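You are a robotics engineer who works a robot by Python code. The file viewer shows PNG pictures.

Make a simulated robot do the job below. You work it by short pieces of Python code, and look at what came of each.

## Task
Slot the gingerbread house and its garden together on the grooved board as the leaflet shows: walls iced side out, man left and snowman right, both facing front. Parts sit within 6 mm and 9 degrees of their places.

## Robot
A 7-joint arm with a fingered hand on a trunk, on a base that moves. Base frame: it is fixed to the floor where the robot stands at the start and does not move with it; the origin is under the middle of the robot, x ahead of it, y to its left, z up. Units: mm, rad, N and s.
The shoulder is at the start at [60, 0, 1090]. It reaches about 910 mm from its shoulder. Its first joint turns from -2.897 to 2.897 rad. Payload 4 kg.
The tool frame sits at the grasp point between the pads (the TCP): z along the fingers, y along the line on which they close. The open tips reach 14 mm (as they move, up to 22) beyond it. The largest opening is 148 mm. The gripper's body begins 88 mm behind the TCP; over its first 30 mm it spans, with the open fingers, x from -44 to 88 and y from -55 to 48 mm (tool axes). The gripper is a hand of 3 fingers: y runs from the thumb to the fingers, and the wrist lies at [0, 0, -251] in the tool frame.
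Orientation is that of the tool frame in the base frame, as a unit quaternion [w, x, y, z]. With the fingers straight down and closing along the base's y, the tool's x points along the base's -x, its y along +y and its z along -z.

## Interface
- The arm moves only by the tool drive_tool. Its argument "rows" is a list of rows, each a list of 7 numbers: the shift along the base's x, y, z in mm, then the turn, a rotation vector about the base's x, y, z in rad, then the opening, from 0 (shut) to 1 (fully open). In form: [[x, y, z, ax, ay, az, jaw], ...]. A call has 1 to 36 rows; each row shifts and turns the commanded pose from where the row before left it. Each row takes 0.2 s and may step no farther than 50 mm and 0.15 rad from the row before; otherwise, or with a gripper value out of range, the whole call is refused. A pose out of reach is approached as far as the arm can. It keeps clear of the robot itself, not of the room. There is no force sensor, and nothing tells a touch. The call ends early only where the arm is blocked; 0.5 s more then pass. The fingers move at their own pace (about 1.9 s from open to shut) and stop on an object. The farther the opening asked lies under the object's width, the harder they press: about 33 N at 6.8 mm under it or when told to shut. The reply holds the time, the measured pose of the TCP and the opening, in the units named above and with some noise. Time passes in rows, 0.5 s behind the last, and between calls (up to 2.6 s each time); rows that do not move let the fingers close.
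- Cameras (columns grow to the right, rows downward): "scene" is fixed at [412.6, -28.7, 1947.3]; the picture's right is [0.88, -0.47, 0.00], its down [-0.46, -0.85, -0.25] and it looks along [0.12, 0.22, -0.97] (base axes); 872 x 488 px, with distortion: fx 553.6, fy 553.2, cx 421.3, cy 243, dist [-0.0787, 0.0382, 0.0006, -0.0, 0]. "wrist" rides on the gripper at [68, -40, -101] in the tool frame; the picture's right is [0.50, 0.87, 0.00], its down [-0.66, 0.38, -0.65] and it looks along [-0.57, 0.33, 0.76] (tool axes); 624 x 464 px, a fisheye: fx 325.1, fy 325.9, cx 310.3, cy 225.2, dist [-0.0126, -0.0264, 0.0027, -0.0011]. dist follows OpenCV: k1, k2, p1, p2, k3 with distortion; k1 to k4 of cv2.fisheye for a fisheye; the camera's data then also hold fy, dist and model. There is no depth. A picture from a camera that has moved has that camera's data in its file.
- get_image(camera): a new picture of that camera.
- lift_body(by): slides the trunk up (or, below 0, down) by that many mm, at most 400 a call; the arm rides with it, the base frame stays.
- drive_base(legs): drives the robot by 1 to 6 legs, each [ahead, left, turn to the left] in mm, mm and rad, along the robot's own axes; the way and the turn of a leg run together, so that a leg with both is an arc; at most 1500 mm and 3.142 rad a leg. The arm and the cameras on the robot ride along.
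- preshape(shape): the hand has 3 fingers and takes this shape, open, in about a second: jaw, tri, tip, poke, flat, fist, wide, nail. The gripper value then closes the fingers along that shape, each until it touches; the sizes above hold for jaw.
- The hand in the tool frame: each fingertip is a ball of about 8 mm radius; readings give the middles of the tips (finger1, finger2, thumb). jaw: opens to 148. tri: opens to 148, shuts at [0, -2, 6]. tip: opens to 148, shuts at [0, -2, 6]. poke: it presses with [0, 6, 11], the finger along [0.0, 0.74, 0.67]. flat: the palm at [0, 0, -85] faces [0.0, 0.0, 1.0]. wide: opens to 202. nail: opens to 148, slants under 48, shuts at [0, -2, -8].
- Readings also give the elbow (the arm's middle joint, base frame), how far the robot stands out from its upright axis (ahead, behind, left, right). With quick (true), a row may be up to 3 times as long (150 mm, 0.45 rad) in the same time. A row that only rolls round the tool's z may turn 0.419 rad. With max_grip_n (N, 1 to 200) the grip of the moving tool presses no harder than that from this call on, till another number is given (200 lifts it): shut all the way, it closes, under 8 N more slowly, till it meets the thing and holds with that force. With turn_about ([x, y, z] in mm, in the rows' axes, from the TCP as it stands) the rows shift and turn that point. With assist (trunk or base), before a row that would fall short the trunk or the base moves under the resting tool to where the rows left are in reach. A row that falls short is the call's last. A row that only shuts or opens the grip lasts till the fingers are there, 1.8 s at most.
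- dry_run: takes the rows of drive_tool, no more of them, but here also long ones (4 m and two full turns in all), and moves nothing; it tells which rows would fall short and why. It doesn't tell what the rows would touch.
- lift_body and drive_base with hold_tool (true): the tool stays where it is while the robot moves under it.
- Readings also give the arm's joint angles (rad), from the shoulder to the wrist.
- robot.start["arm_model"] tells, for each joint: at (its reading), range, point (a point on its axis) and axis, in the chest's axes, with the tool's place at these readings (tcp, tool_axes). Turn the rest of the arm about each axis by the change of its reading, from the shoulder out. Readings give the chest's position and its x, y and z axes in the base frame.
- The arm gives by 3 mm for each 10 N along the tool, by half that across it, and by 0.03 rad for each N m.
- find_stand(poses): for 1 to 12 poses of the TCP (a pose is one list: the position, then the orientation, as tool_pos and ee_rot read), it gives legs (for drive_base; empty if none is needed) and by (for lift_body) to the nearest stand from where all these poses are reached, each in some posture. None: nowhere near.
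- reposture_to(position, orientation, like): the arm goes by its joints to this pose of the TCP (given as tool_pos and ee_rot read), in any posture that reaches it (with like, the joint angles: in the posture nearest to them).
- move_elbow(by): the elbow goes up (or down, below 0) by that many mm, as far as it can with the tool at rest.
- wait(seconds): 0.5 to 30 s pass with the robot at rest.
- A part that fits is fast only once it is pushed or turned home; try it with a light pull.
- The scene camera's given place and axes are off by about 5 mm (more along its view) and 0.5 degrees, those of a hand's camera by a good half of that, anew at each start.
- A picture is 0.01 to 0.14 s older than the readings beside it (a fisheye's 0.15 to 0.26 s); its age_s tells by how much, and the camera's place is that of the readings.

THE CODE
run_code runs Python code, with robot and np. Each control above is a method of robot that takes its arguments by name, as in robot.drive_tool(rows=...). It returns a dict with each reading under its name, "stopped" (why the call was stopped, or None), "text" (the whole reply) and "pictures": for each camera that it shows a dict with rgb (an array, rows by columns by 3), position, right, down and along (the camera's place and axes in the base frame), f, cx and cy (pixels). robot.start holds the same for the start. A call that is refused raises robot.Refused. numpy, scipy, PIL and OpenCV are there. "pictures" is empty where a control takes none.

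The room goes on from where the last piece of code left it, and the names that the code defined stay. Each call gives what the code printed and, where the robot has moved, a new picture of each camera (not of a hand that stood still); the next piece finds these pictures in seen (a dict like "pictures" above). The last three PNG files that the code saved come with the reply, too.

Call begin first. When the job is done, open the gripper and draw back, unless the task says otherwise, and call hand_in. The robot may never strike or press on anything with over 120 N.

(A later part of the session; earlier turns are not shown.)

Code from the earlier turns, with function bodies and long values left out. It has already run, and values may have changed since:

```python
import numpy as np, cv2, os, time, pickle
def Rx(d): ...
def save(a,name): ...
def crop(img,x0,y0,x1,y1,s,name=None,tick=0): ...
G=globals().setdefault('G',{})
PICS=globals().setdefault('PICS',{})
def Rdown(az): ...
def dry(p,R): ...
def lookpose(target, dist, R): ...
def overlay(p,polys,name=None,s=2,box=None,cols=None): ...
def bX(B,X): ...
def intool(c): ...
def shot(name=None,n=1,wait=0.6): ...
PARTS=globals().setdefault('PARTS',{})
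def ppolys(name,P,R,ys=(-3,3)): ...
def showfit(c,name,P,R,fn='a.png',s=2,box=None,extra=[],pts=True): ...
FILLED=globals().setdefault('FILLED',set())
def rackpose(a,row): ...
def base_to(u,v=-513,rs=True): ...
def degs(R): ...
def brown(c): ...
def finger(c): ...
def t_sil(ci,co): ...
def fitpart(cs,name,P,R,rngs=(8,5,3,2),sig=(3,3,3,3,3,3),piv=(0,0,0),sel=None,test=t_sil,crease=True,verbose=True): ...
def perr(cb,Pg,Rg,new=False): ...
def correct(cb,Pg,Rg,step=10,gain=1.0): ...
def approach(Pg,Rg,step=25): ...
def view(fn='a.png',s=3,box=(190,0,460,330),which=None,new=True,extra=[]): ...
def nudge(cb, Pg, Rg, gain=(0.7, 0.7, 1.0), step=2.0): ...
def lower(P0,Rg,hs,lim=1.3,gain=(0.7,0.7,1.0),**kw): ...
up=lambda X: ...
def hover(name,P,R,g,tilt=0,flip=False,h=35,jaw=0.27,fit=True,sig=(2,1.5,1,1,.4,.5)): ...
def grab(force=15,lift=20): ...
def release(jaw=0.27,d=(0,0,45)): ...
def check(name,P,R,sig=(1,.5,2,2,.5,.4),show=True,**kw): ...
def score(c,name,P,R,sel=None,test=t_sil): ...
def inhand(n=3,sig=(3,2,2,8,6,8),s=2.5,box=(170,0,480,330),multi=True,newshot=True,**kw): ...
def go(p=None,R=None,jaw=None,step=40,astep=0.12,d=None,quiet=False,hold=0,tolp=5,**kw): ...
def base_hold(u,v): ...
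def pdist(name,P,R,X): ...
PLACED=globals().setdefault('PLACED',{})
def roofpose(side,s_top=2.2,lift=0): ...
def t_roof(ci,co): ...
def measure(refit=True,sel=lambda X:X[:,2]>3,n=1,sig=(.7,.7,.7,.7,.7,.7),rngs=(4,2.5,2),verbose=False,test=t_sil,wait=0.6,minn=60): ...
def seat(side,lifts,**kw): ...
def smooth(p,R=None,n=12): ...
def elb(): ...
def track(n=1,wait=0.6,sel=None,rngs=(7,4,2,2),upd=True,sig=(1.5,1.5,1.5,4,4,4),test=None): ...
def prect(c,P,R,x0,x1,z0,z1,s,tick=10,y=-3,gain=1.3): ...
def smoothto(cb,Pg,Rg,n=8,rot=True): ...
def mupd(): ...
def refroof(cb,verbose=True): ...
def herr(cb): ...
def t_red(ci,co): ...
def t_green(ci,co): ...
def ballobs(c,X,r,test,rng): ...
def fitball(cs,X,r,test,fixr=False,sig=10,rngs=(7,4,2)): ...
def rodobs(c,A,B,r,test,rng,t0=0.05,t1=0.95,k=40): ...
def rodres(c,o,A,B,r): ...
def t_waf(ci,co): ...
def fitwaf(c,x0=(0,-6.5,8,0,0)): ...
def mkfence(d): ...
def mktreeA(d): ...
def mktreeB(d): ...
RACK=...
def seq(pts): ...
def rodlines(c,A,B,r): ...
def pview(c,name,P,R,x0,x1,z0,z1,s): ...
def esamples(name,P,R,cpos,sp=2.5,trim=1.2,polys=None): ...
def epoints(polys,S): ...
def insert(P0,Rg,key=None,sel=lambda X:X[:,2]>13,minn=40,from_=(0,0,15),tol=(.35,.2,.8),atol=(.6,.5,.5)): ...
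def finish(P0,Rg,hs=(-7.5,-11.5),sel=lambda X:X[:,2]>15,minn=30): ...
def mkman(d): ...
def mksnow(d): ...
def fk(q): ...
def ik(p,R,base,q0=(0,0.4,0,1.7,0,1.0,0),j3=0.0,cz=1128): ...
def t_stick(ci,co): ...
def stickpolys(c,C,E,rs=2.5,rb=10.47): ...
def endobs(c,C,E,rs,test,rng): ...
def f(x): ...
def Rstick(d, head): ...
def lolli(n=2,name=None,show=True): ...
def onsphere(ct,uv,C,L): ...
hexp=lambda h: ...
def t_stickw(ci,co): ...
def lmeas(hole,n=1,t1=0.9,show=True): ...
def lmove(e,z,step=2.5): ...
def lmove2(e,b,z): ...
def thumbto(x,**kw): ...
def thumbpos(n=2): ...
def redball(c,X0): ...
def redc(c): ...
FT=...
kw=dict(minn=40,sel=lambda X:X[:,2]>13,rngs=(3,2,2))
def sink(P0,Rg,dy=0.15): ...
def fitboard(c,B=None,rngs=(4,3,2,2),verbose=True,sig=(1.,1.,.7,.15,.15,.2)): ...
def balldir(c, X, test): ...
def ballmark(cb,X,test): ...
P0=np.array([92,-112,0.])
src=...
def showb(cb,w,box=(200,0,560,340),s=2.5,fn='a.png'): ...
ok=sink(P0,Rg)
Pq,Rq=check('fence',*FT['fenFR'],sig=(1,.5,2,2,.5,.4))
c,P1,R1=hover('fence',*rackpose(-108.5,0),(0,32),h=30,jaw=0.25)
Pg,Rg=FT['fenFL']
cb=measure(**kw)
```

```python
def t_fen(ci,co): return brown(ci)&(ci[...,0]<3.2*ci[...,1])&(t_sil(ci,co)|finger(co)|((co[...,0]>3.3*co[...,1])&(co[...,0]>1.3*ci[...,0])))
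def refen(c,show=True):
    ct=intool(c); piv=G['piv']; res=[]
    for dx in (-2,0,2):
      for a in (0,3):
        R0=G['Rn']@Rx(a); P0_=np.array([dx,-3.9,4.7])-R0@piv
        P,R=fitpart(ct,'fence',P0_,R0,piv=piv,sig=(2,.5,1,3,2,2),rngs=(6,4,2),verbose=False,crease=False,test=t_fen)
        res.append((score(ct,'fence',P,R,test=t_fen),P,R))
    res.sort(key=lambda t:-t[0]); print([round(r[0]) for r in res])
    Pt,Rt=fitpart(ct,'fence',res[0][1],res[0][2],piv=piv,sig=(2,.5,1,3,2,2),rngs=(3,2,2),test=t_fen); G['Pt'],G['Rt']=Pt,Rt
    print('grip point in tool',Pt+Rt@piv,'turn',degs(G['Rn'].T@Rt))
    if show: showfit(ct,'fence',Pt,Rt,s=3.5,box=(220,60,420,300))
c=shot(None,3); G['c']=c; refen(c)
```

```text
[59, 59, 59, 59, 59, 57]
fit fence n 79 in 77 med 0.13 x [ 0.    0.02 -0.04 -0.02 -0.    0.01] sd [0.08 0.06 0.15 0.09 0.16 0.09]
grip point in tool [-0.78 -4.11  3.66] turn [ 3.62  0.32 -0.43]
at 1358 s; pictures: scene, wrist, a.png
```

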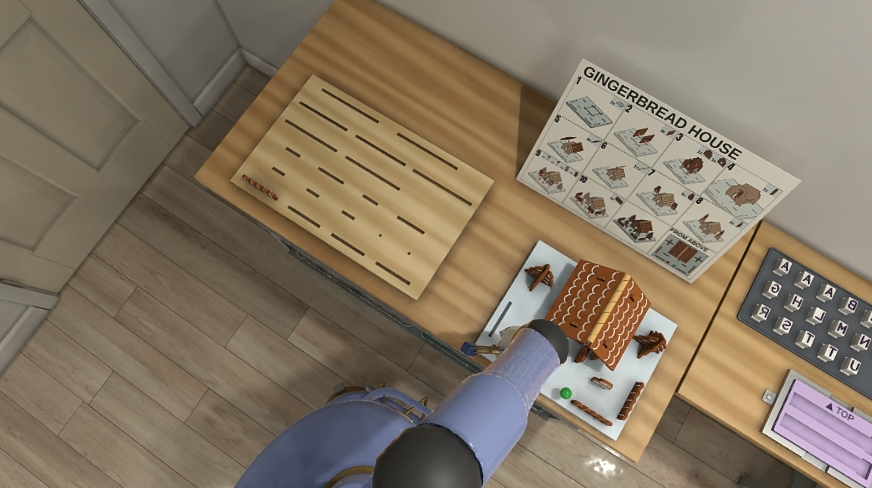

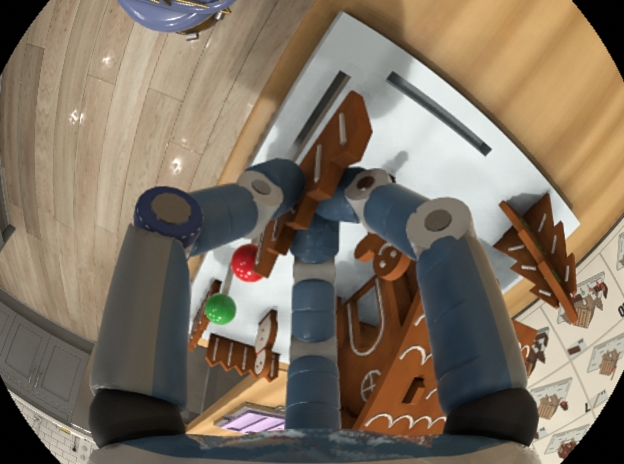

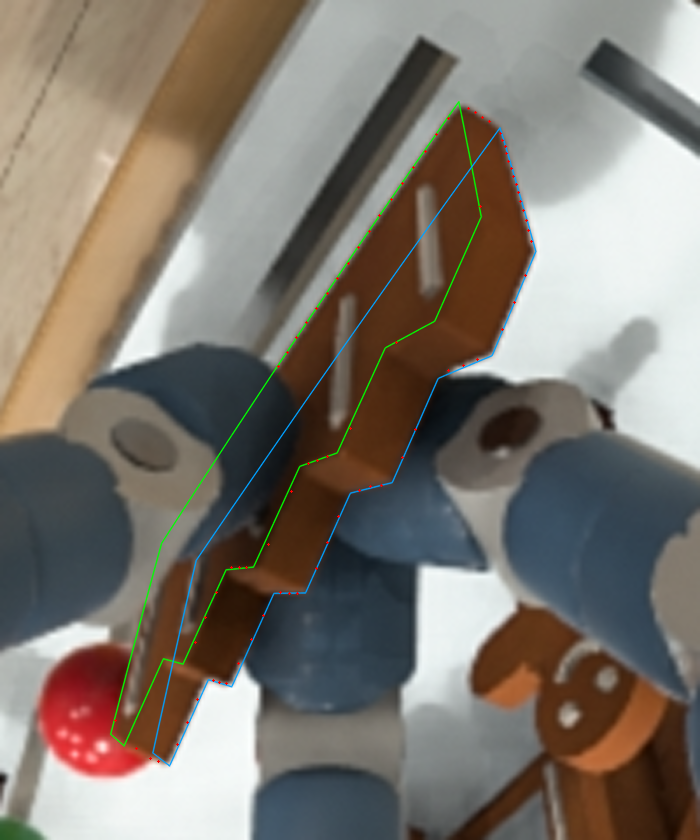

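```python
kw.update(minn=30,test=t_fen)
P0=np.array([-92,-112,0.])
cb=measure(**kw); correct(cb,P0+[0,0.1,14],Rg)
cb=measure(**kw); print(cb['nin'],cb['bx'],perr(cb,P0+[0,0,14],Rg),G['slip']); correct(cb,P0+[0,0.1,5],Rg)
cb=measure(**kw); print(cb['nin'],cb['bx'],perr(cb,P0+[0,0,5],Rg),G['slip'])
nudge(cb,P0+[0,0.15,1.5],Rg,(.8,.8,1))
ok=sink(P0,Rg); print(ok,G['cb']['nin'],G['cb']['bx'])
if ok: print(lower(P0,Rg,(-8,-11.5),minn=30,sel=lambda X:X[:,2]>15,rngs=(3,2,2),test=t_fen))
view(which=['fenFL'],box=(220,40,440,300))
```

```text
121 [-0.68 -0.2  -0.17 -0.04  0.05  0.07] (array([-0.41,  0.16,  0.24]), array([-0.08,  0.14,  0.28])) [ 0.09 -0.07 -0.06 -0.09 -0.09 -0.15]
112 [-0.61 -1.55 -0.   -0.01  0.06 -0.04] (array([-0.16,  0.54, -0.32]), array([ 0.21, -0.29, -0.22])) [ 0.12  0.06 -0.05  0.05 -0.15 -0.08]
 servo 4 err [-0.39  0.17 -0.46] [ 0.23 -0.29 -0.22] slip [ 0.03  0.05 -0.02  0.07 -0.04 -0.06] nb 105
 h -0.5 err [-0.41  0.27  0.15] [ 0.25 -0.31 -0.22] slip [ 0.02  0.04 -0.01  0.07 -0.03 -0.07] part [-0.39  0.31  0.14]
 h -2.5 err [ 0.06 -0.46 -0.28] [ 0.22 -0.28 -0.22] slip [ 0.02 -0.02 -0.   -0.03 -0.02  0.09] part [ 0.08 -0.48 -0.28]
 h -5 err [-0.01 -0.46  0.36] [ 0.22 -0.27 -0.22] slip [ 0.05  0.06 -0.02  0.07 -0.04  0.04] part [ 0.04 -0.4   0.34]
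True 103 [-0.39 -1.04 -0.27 -0.05  0.02 -0.04]
 h -8 err [-0.08 -0.1  -0.1 ] [ 0.21 -0.28 -0.22] slip [ 0.15  0.1  -0.13  0.02 -0.1  -0.14] part [ 0.08  0.01 -0.23]
 h -11.5 err [0.26 0.32 0.2 ] [ 0.2  -0.24 -0.22] slip [ 0.13  0.03 -0.08 -0.04 -0.12 -0.12] part [0.39 0.35 0.11]
True
at 1373 s; pictures: scene, wrist, a.png
```

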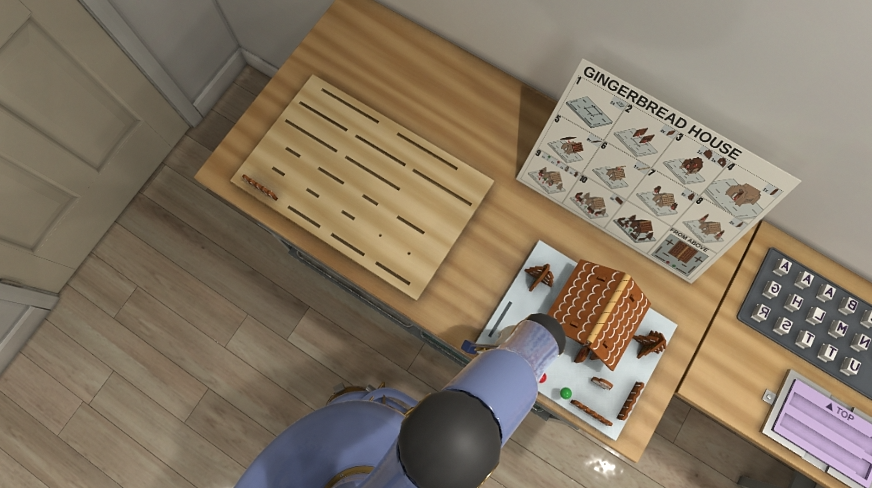

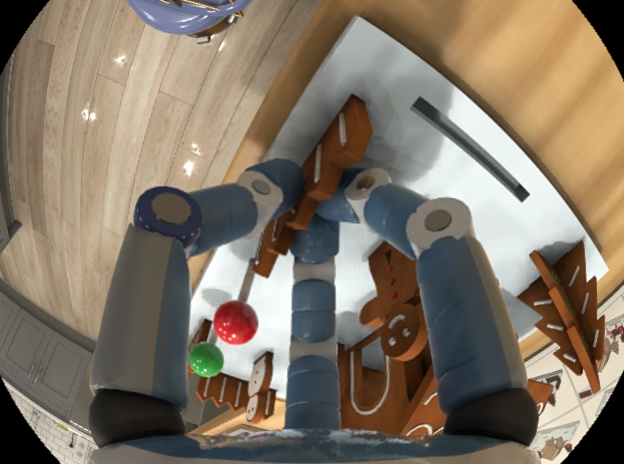

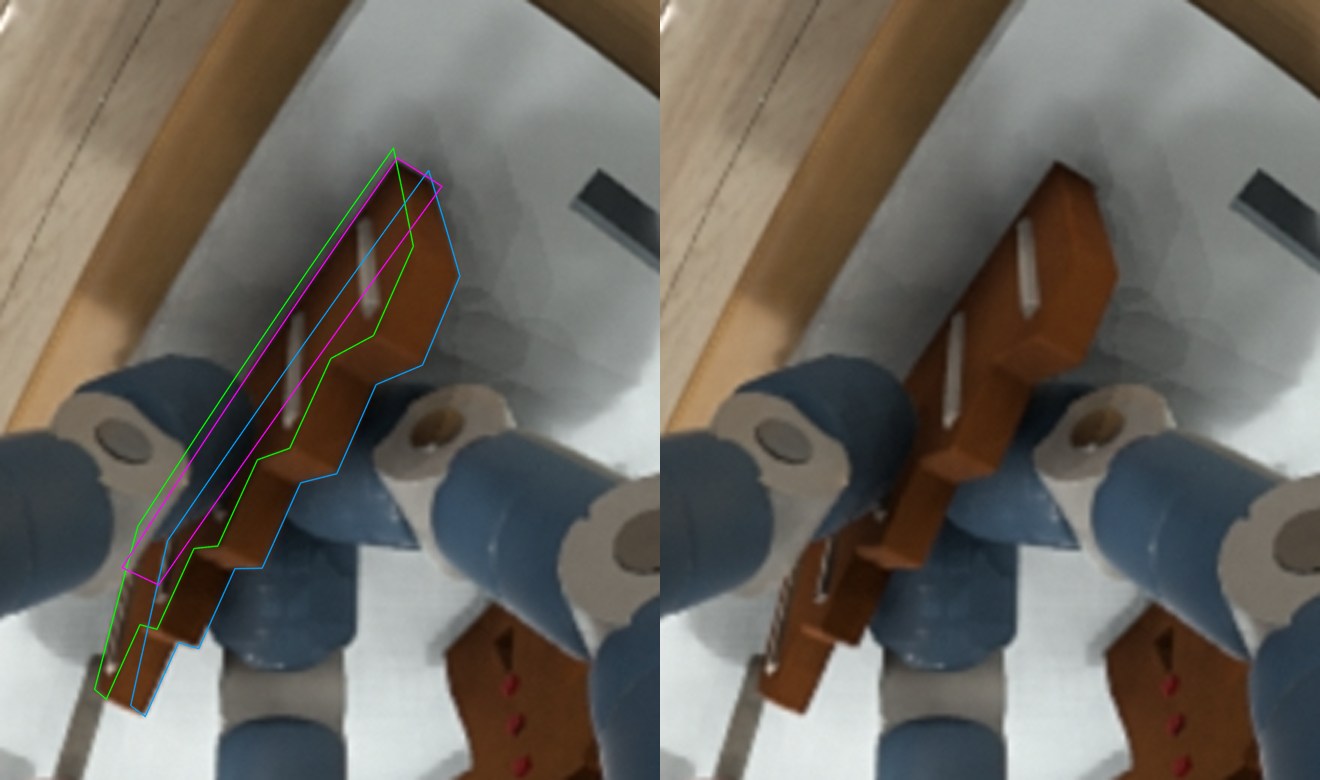

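```python
release(0.2,(0,0,42)); FILLED.add('fenFL')
Pq,Rq=check('fence',*FT['fenFL'],sig=(1,.5,2,2,.5,.4),test=t_fen); PLACED['fenFL']=('fence',Pq,Rq); RACK.pop('fen2')
go([-10,-140,985],Rdown(89),step=25,quiet=True)
go([-250,-115,985],Rdown(90),quiet=True)
base_to(-270,-560)
c,P1,R1=hover('fence',*rackpose(-218,0),(0,32),h=30,jaw=0.25)
showfit(c,'fence',P1,R1,'b.png',3,(200,60,440,300))
```

```text
fit fence n 67 in 59 med 0.16 x [ 0.26  0.16 -0.46  0.63 -0.31  0.03] sd [0.34 0.35 0.4  0.41 0.33 0.12]
placed [ -91.74 -111.84  -12.46] [ 0.63 -0.31  0.03]
base (array([-270.17, -560.61]), np.float64(0.2511011263158877)) [-427.66 -115.08  986.8 ]
fit fence n 60 in 57 med 0.18 x [-0.07 -0.05 -0.68 -0.07 -0.23 -0.47] sd [0.24 0.25 0.39 0.63 0.28 0.16]
seen at [-618.35 -110.67  847.32] d [ 0.05 -0.08 -0.68]
at 1385 s; pictures: scene, wrist, a.png, b.png
```

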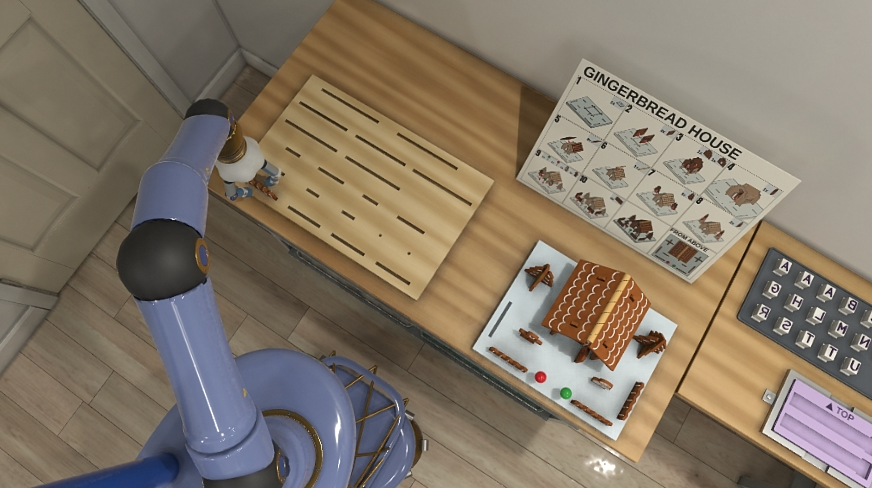

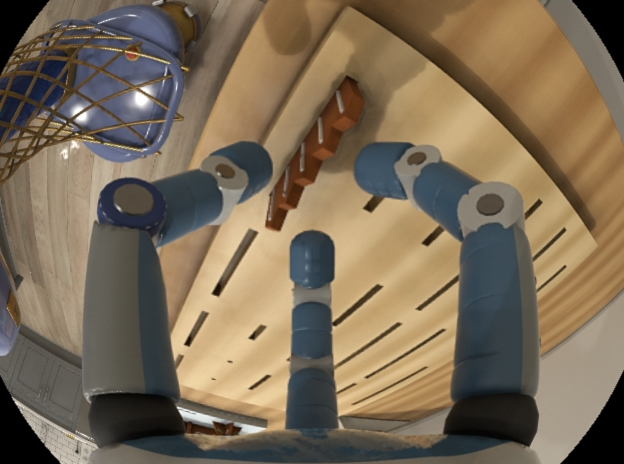

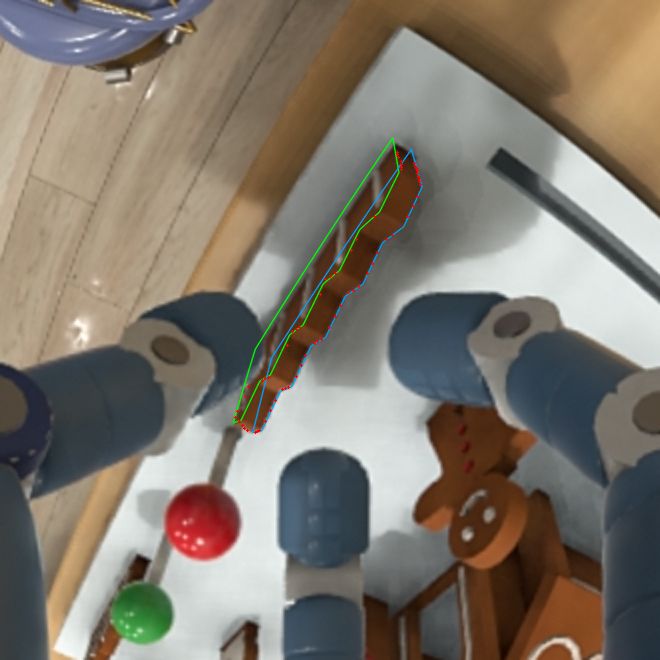

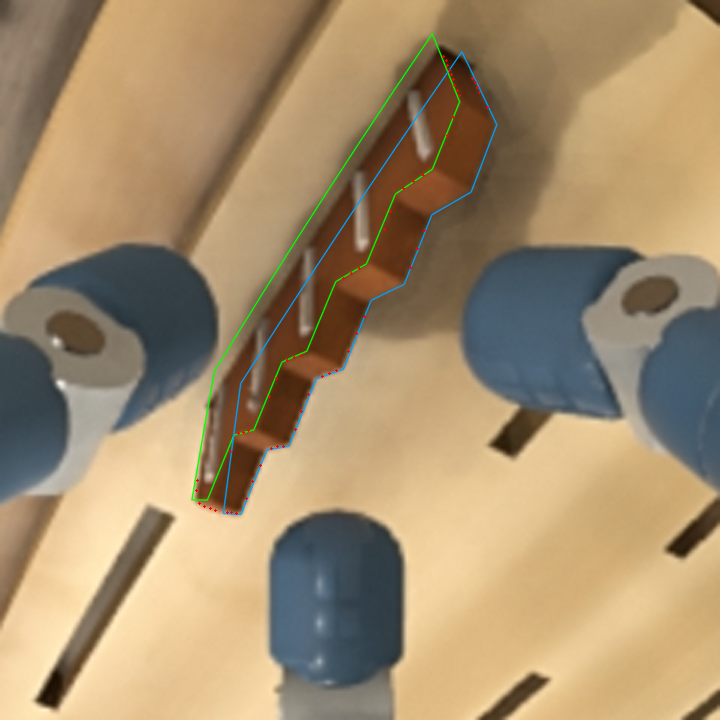

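```python
src=src.replace("k&=~((idx==0)&(X[:,1]<-129)&(-175<c0['position'][1]<-125));","k&=~((idx==0)&(X[:,1]<-129)&(-175<c0['position'][1]<-125)); k&=~((idx==0)&(X[:,0]<-159)&(-205<c0['position'][0]<-165));")
exec(src); open('lib21.py','w').write(src)
grab(15,lift=22)
go([G['p'][0],G['p'][1],985],step=25,quiet=True)
go([-400,-85,985],Rdown(60),quiet=True)
go([-170,-80,985],Rdown(-1),quiet=True)
go([-61,-78,985],Rdown(-1),quiet=True,step=25)
Pg,Rg=FT['fenL']; approach(np.array(Pg)+[0,0,40],Rg)
print(G['r']['joint angles'])
c=shot(None,3); G['c']=c; refen(c)
cb=fitboard(c); G['cb']=cb; print(perr(cb,np.array(Pg)+[0,0,40],Rg))
showb(cb,'fenL',(130,0,530,400),fn='b.png')
```

```text
grip 7.3 [[6.9, 6.4, 3.4], [-6.3, 5.7, 3.8], [0.0, -10.4, 5.6]]
[0.14, 0.653, -0.429, 1.775, 0.36, 0.789, 0.843]
[58, 58, 58, 58, 58, 58]
fit fence n 90 in 86 med 0.20 x [ 0.    0.02 -0.02 -0.07 -0.04 -0.1 ] sd [0.07 0.05 0.13 0.09 0.15 0.09]
grip point in tool [ 0.42 -3.51  3.53] turn [ 2.85 -2.42  1.5 ]
board n 32 in 32 med 0.04 x [-0.11 -0.08 -0.17 -0.02  0.06  0.05] sd [0.11 0.26 0.5 ]
(array([ 1.85,  0.85, -0.49]), array([ 3.08, -2.32,  1.63]))
at 1398 s; pictures: scene, wrist, a.png, b.png
```

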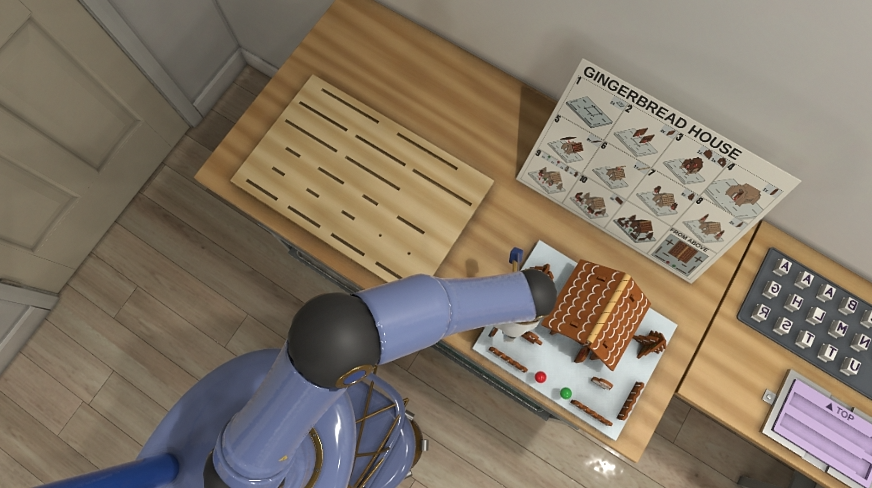

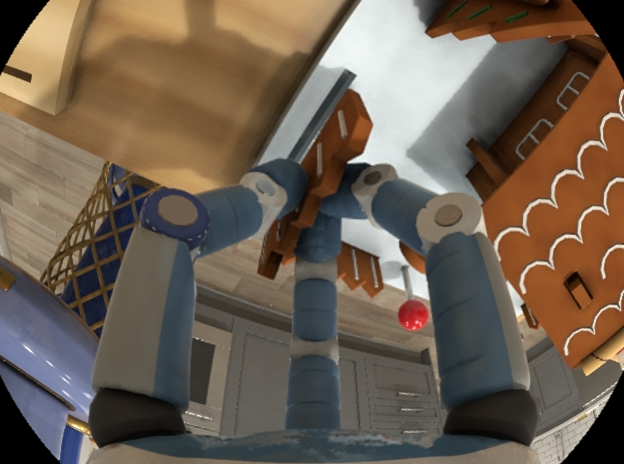

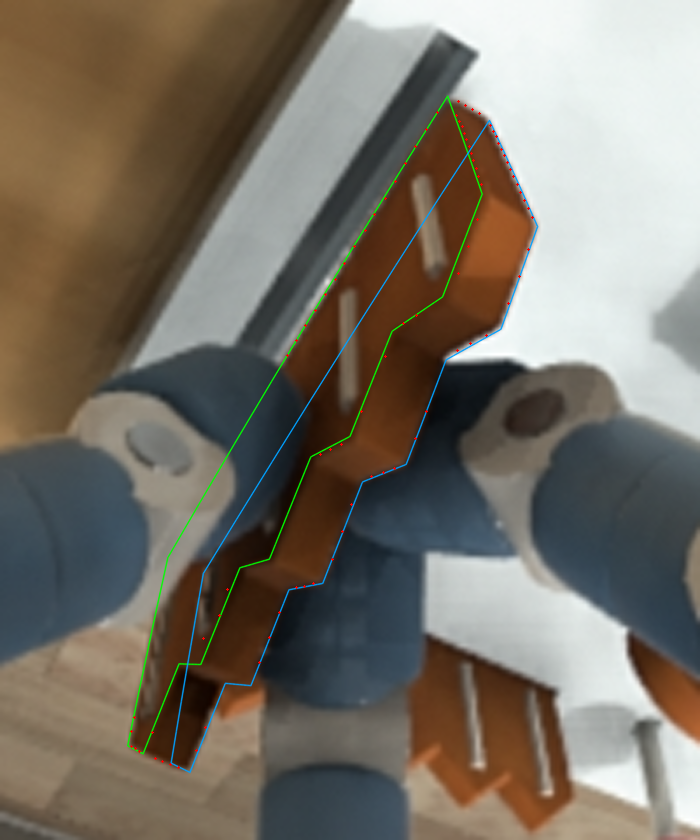

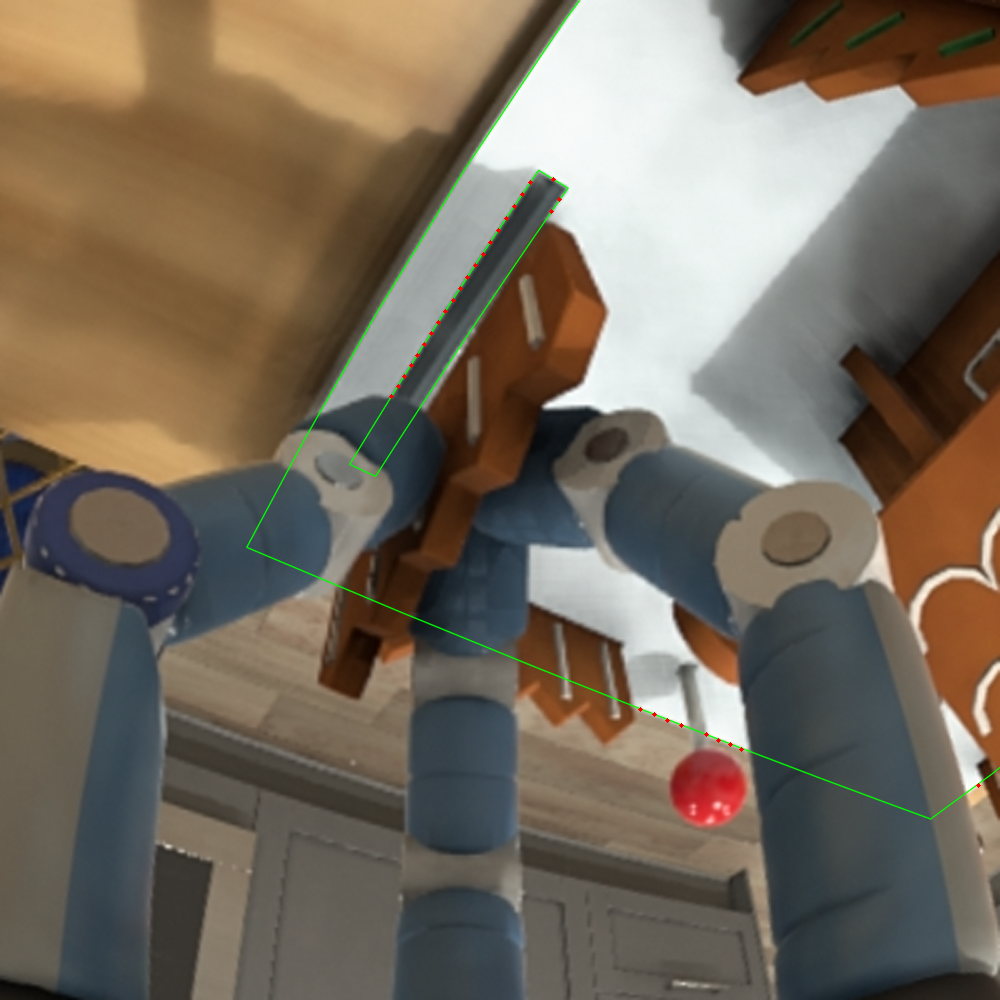

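```python
src=src.replace(" k&=~((idx==0)&(X[:,0]<-159)&(-205<c0['position'][0]<-165));","")
exec(src); open('lib21.py','w').write(src)
cb=fitboard(c); G['cb']=cb
m=[ballmark(cb,[-27,-108.1,41.6],t_red)]
kw.update(minn=8); P0=np.array([-144,-52,0.])
for h in (22,14):
    correct(cb,P0+[0,0,h],Rg); cb=measure(n=2,**kw); print(cb['nin'],cb['bx'],perr(cb,P0+[0,0,h],Rg),G['slip']); m.append(ballmark(cb,[-27,-108.1,41.6],t_red))
print(m)
refen(G['c']); showb(cb,'fenL',(230,0,460,240),4,fn='b.png')
```

```text
board n 49 in 49 med 0.04 x [-0.14 -0.06  0.03 -0.01  0.07  0.09] sd [0.1  0.26 0.41]
46 [-0.16 -0.54 -0.06 -0.02  0.1   0.04] (array([-0.25,  0.09,  0.43]), array([ 0.06, -0.19, -0.16])) [ 0.24  0.26 -0.2   0.2  -0.09 -0.12]
43 [-0.61  0.11 -0.12 -0.03  0.09  0.11] (array([ 0.31,  0.32, -0.56]), array([-0.12,  0.14, -0.1 ])) [ 0.21  0.23 -0.18  0.15 -0.09 -0.08]
[array([ -25.78, -111.78,   41.6 ]), array([ -26.01, -111.74,   41.6 ]), array([ -26.03, -111.53,   41.6 ])]
[45, 45, 45, 45, 45, 45]
fit fence n 76 in 70 med 0.16 x [ 0.02  0.03 -0.05  0.   -0.03 -0.09] sd [0.08 0.07 0.13 0.19 0.14 0.11]
grip point in tool [ 0.44 -3.52  3.46] turn [ 2.57 -2.24  1.54]
at 1401 s; pictures: scene, wrist, a.png, b.png
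```

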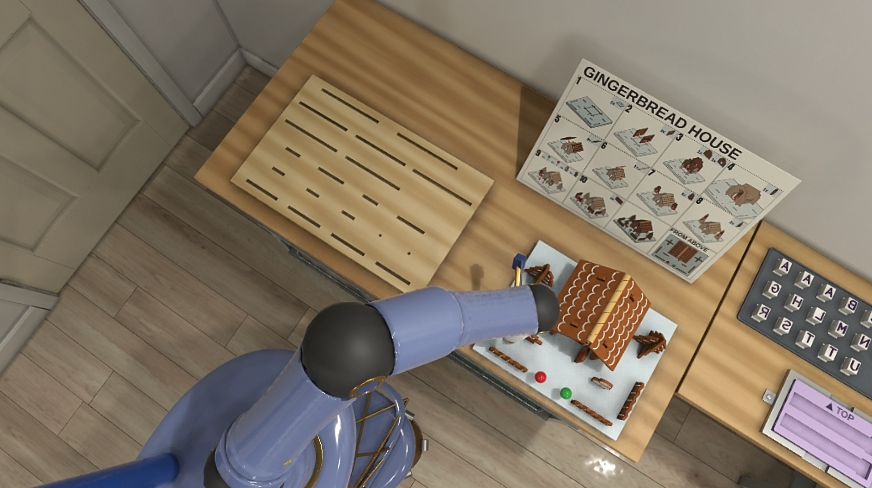

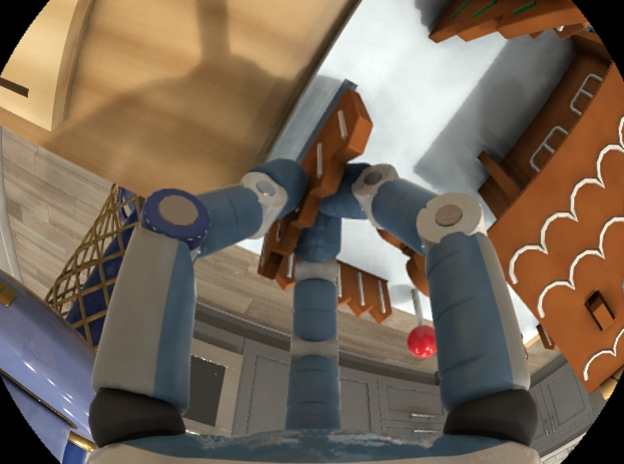

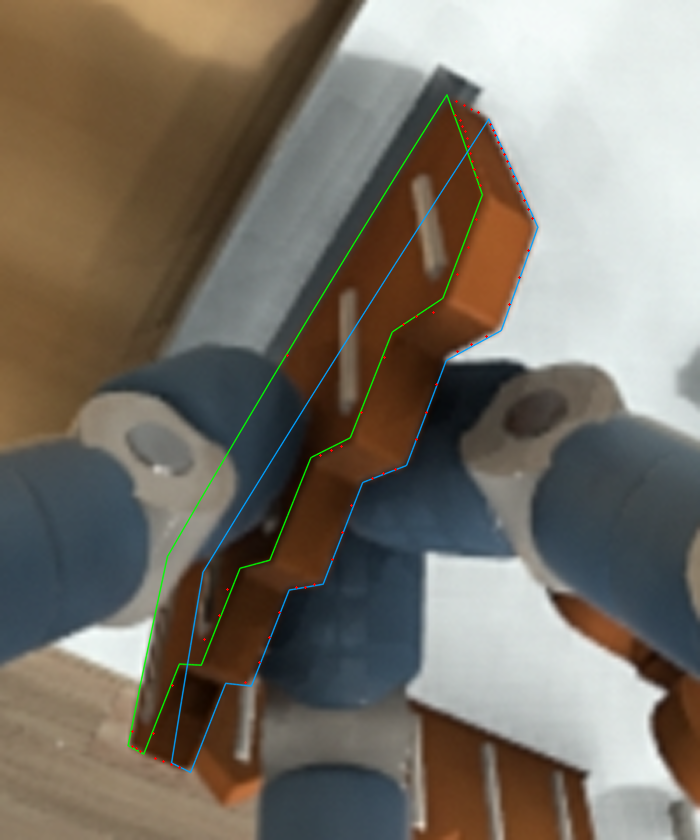

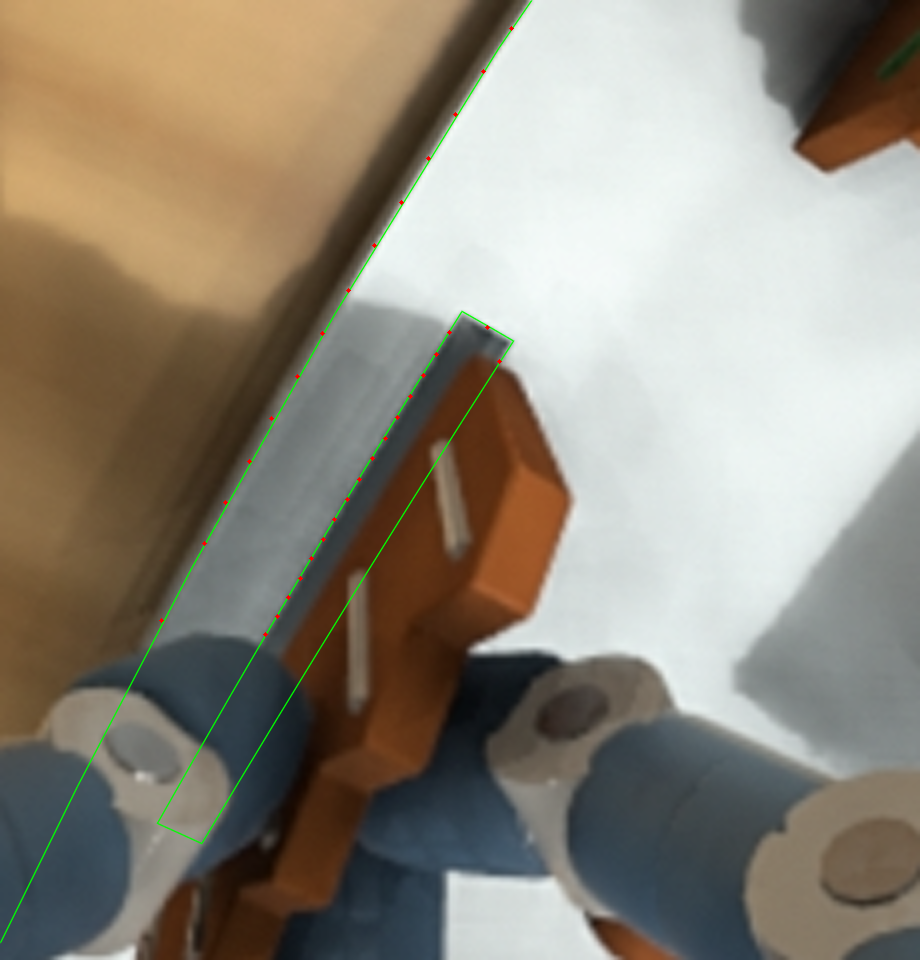

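```python
G['balls']=[(np.mean(m,0),t_red)]
cb=measure(**kw); correct(cb,P0+[0,0,5],Rg)
cb=measure(**kw); print(cb['nin'],cb['bx'],perr(cb,P0+[0,0,5],Rg),G['slip'])
nudge(cb,P0+[0,0,1.5],Rg,(.8,.8,1))
ok=sink(P0,Rg,dy=0.05); print(ok,G['cb']['nin'],G['cb']['bx'])
if ok: print(lower(P0,Rg,(-8,-11.5),minn=8,sel=lambda X:X[:,2]>15,rngs=(3,2,2),test=t_fen))
view(which=['fenL'],box=(220,40,440,300))
```

```text
25 [ 0.18  0.23 -0.88 -0.11  0.11  0.12] (array([-0.74, -0.58,  0.07]), array([-0.18, -0.15, -0.05])) [ 0.21  0.26 -0.12  0.28 -0.21 -0.07]
 servo 5 err [ 0.11  0.35 -0.24] [-0.15 -0.14 -0.07] slip [ 0.15  0.2  -0.08  0.22 -0.15 -0.04] nb 27
 h -0.5 err [-0.47  0.4   0.45] [-0.24 -0.15 -0.01] slip [ 0.14  0.18 -0.08  0.19 -0.14 -0.01] part [-0.33  0.57  0.37]
 h -2.5 err [-1.05 -0.18 -0.46] [-0.32 -0.24  0.25] slip [ 0.08 -0.03 -0.05 -0.05 -0.1   0.1 ] part [-0.97 -0.21 -0.51]
 h -5 err [0.84 0.08 0.51] [-0.17 -0.05 -0.11] slip [ 0.04 -0.06 -0.05 -0.1  -0.06  0.04] part [0.88 0.02 0.46]
True 25 [-1.06 -0.25 -0.13 -0.03  0.03  0.07]
 h -8 err [-0.26 -0.41 -0.29] [-0.19 -0.1  -0.07] slip [ 0.13 -0.06 -0.02 -0.07 -0.18  0.09] part [-0.14 -0.47 -0.31]
 h -11.5 err [ 0.9   0.03 -0.3 ] [-0.14  0.   -0.08] slip [ 0.18 -0.05 -0.05 -0.06 -0.22 -0.03] part [ 1.08 -0.02 -0.35]
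True
at 1416 s; pictures: scene, wrist, a.png
```

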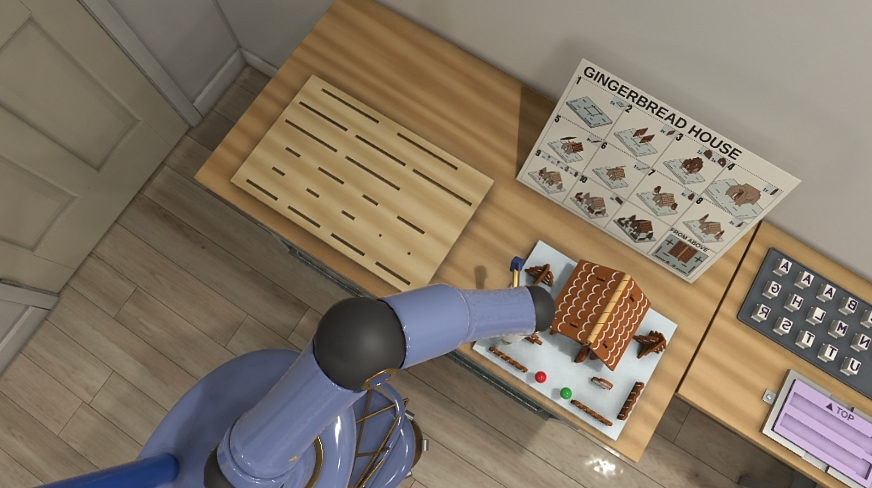

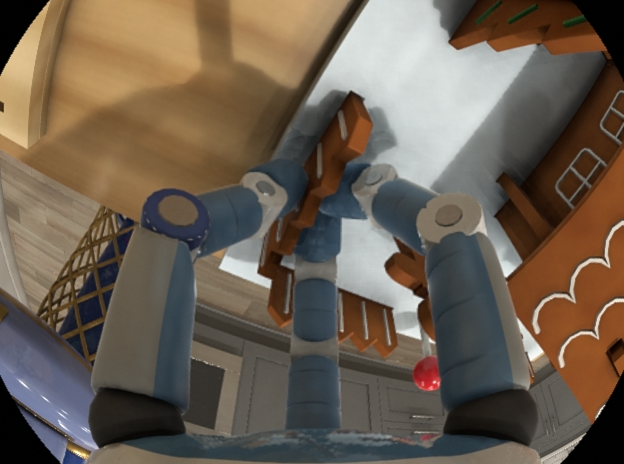

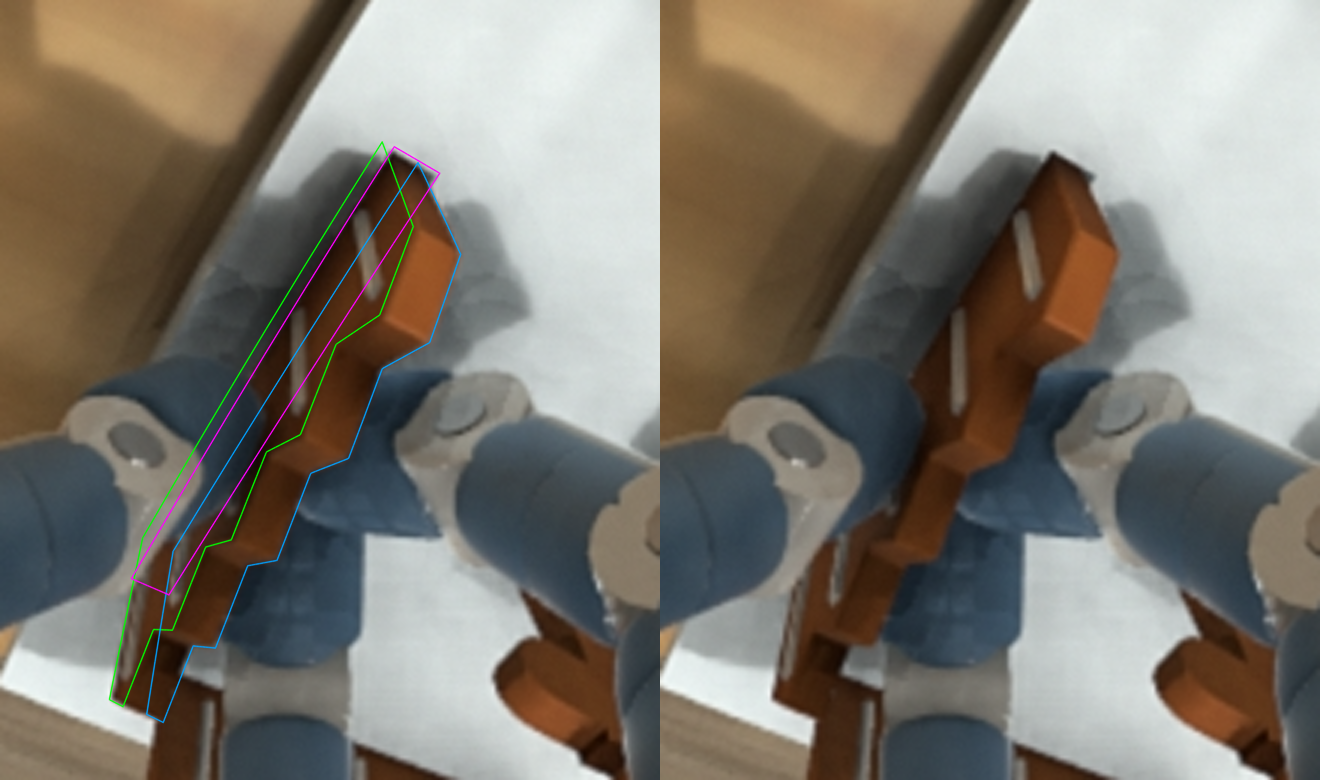

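```python
release(0.2,(0,0,42)); FILLED.add('fenL')
Pq,Rq=check('fence',*FT['fenL'],sig=(1,.5,2,2,.5,.4),test=t_fen); PLACED['fenL']=('fence',Pq,Rq); RACK.pop('fen1')
G['balls']=[]
go([-75,-85,1000],Rdown(-1),step=25,quiet=True)
go([-200,-120,1080],Rdown(20),quiet=True)
go([-200,-120,1080],Rdown(150),jaw=1.0,quiet=True)
base_to(80,-690)
Rv=Rx(15)@Rdown(150); pv=lookpose(bX(G['B'],[0,-45,25]),330,Rv); print(pv,dry(pv,Rv))
go(pv,Rv,quiet=True)
c=shot('fin0',4); crop(c['rgb'],110,20,520,330,3,'b.png')
```

```text
fit fence n 60 in 56 med 0.09 x [ 0.28 -0.14  0.68 -0.02 -0.24 -0.42] sd [0.28 0.37 0.38 0.44 0.31 0.12]
placed [-144.14  -52.28  -11.32] [-0.02 -0.24 -0.42]
base (array([  85.42, -692.23]), np.float64(-0.14996933027568887)) [ 153.91 -252.82 1078.2 ]
[  82.76 -244.02  992.7 ] every row is in reach
fingertips at the last pose, as now bent (base frame): [[467.0, -149.0, 976.0], [605.0, -153.0, 1009.0], [537.0, -273.0, 976.0]]
at 1431 s; pictures: scene, wrist, a.png, b.png
```

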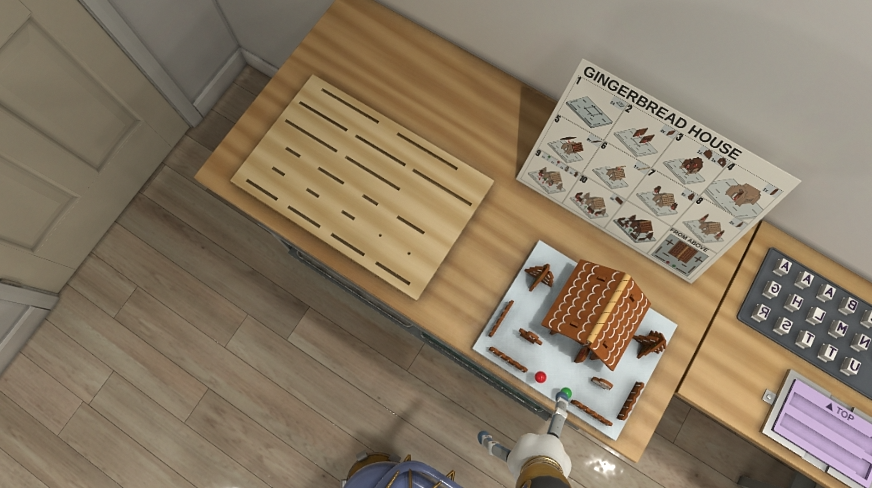

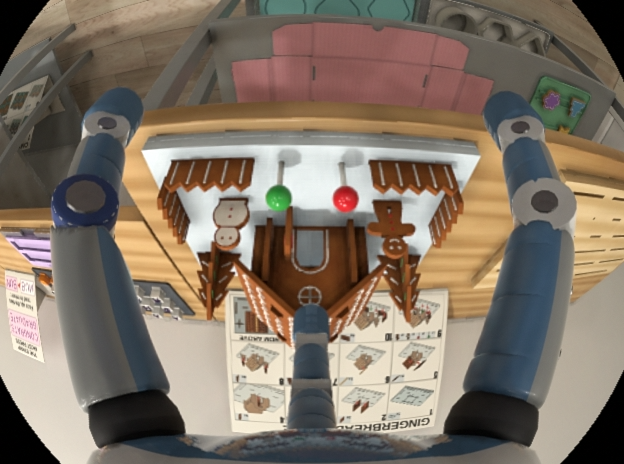

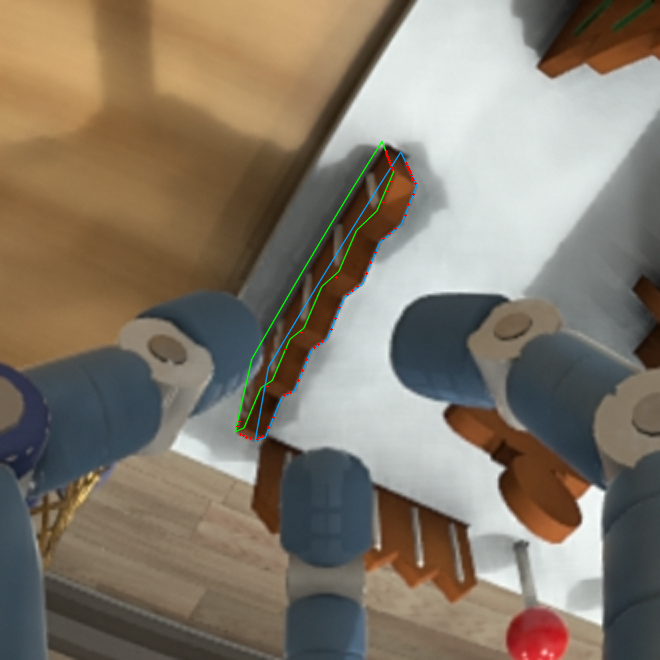

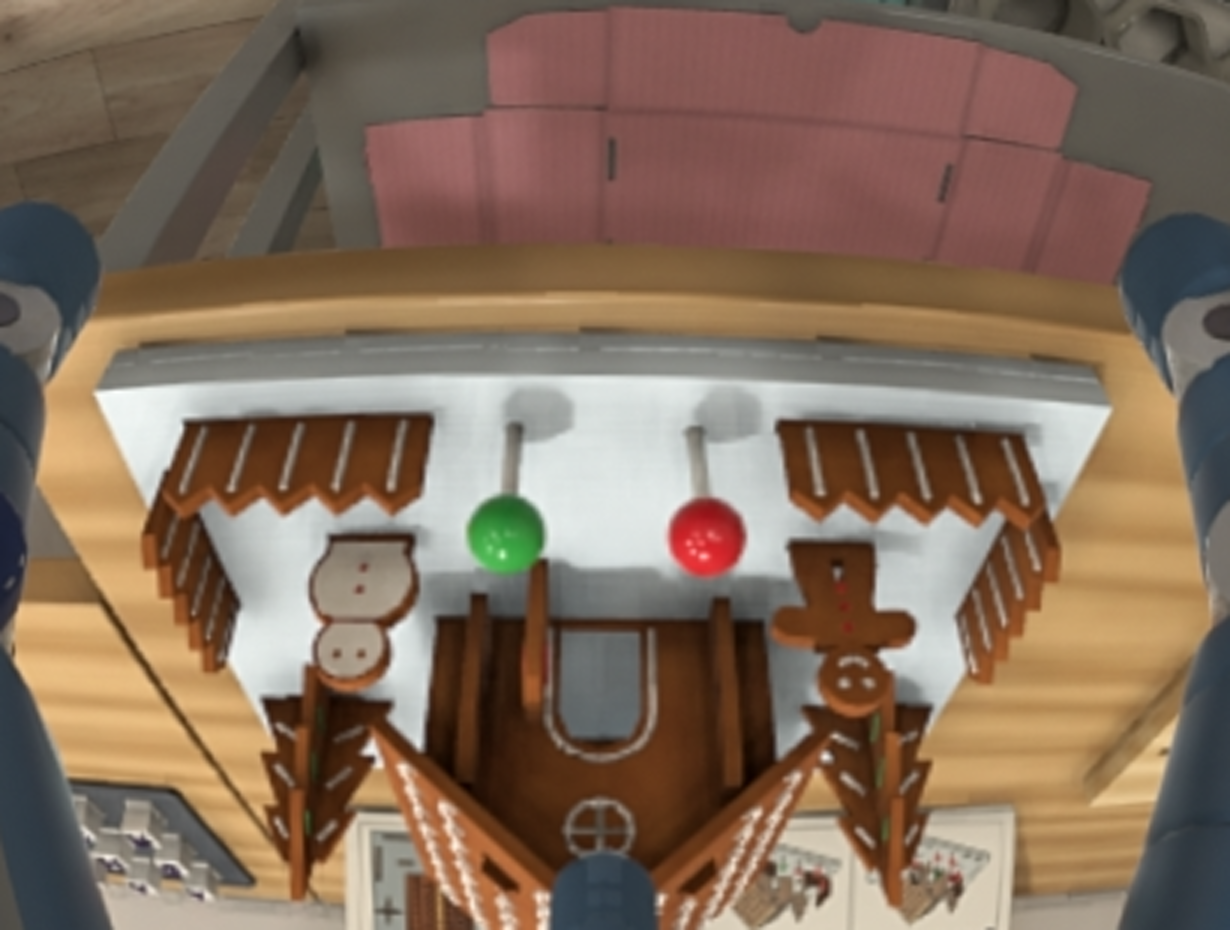

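```python
print(list(PICS.keys()))
for k,v in PLACED.items():
    if v[0]!='lolli': print(k,v[0],v[1])
def allover(c,box,s,fn):
    cb=fitboard(c); pl=[]
    for k,(nm,P,R) in PLACED.items():
        if nm=='lolli' or nm not in PARTS: continue
        sgn=np.sign(((cb['position']-P)@R)[1]); pl+=ppolys(nm,P,R,(3*sgn,))
    for u in (-27,27): pl+=stickpolys(cb,np.array([u,-108.1,41.6]),np.array([u,-108.1,0]),2.5,11)
    a=overlay(cb,pl,None,s,box); save(a[::-1,::-1],fn); return cb
cb0=allover(c,(130,120,500,380),3.5,'a.png')
go(d=[0,0,120],quiet=True)
base_hold(80,-600)
Rv=Rx(-5)@Rdown(150); pv=lookpose(bX(G['B'],[0,60,70]),300,Rv); pv[2]=max(pv[2],1100); print(pv,dry(pv,Rv))
go(pv,Rv,quiet=True)
c=shot('fin1',4); cb1=allover(c,(130,50,500,320),3.5,'b.png')
```

```text
['S0', 'W0', 'S1', 'w1', 'leaf0', 'leaf1', 'leaf2', 'leaf3', 'leaf4', 'cal0', 'cal1', 'cal2', 'cal3', 'cal4', 'cal5', 'cal6', 'cal7', 'cal8', 'cal9', 'cal10', 'cal11', 'cal12', 'cal13', 'S2', 'rk0', 'rk1', 'rk2', 'rk3', 'rk4', 'hand_jaw_50', 'hand_jaw_30', 'hand_jaw_20', 'hand_jaw_10', 'hand_jaw_0', 'hand_tip_50', 'hand_tip_30', 'hand_tip_20', 'hand_tip_10', 'hand_tip_0', 'hand_nail_50', 'hand_nail_30', 'hand_nail_20', 'hand_nail_10', 'hand_nail_0', 'w1_hover', 'w1_grip', 'w1_lift', 'w1_b', 'w1_done', 'gab0', 'gab1', 'door_lift', 'door_done', 'roof0', 'roof1', 'house1', 'loose0', 'loose1', 'loose2', 'loose3', 'waf0', 'waf1', 'waf2', 'waf3', 'waf4', 'waf5', 'waf6', 'waf7', 'waf8', 'waf9', 'waf10', 'waf11', 'tv0', 'tv1', 'tv2', 'tv3', 'man1', 'man2', 'snow1', 'grn0', 'grn1', 'grn2', 'grn3', 'grn4', 'grn5', 'grn6', 'grn7', 'red0', 'red1', 'red2', 'red3', 'red4', 'red5', 'red6', 'red7', 'red8', 'red9', 'fen0', 'fen1', 'fen2', 'fin0']
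wallR wall [ 45.  45. -12.]
wallL wall [-45.  45. -12.]
gabF gable [  0.  -5. -12.]
gabB gable [  0.  95. -12.]
door door [ 22. -29. -12.]
roofL roof [-76.92  45.    56.18]
roofR roof [76.77 45.   56.31]
tAR treeA [122.  60. -12.]
tAL treeA [-122.   60.  -12.]
tBR treeB [122.  60.   0.]
tBL treeB [-122.   60.    0.]
snow snow [ 80. -55. -12.]
fenR fence [143.98 -52.26 -12.44]
fenFR fence [  92.21 -111.73  -12.66]
fenFL fence [ -91.74 -111.84  -12.46]
fenL fence [-144.14  -52.28  -11.32]
board n 84 in 84 med 0.09 x [-0.54 -1.01 -0.35 -0.02  0.02  0.1 ] sd [0.48 0.17 0.26]
base (array([  79.11, -603.54]), np.float64(-0.2645608893018536)) [  82.62 -244.29 1111.7 ]
[  84.49  -74.18 1100.  ] every row is in reach
fingertips at the last pose, as now bent (base frame): [[613.0, -69.0, 1098.0], [755.0, -70.0, 1089.0], [684.0, -192.0, 1099.0]]
board n 110 in 110 med 0.07 x [-0.27 -1.42  0.02 -0.04  0.02 -0.02] sd [0.44 0.35 0.18]
at 1438 s; pictures: scene, wrist, a.png, b.png
```

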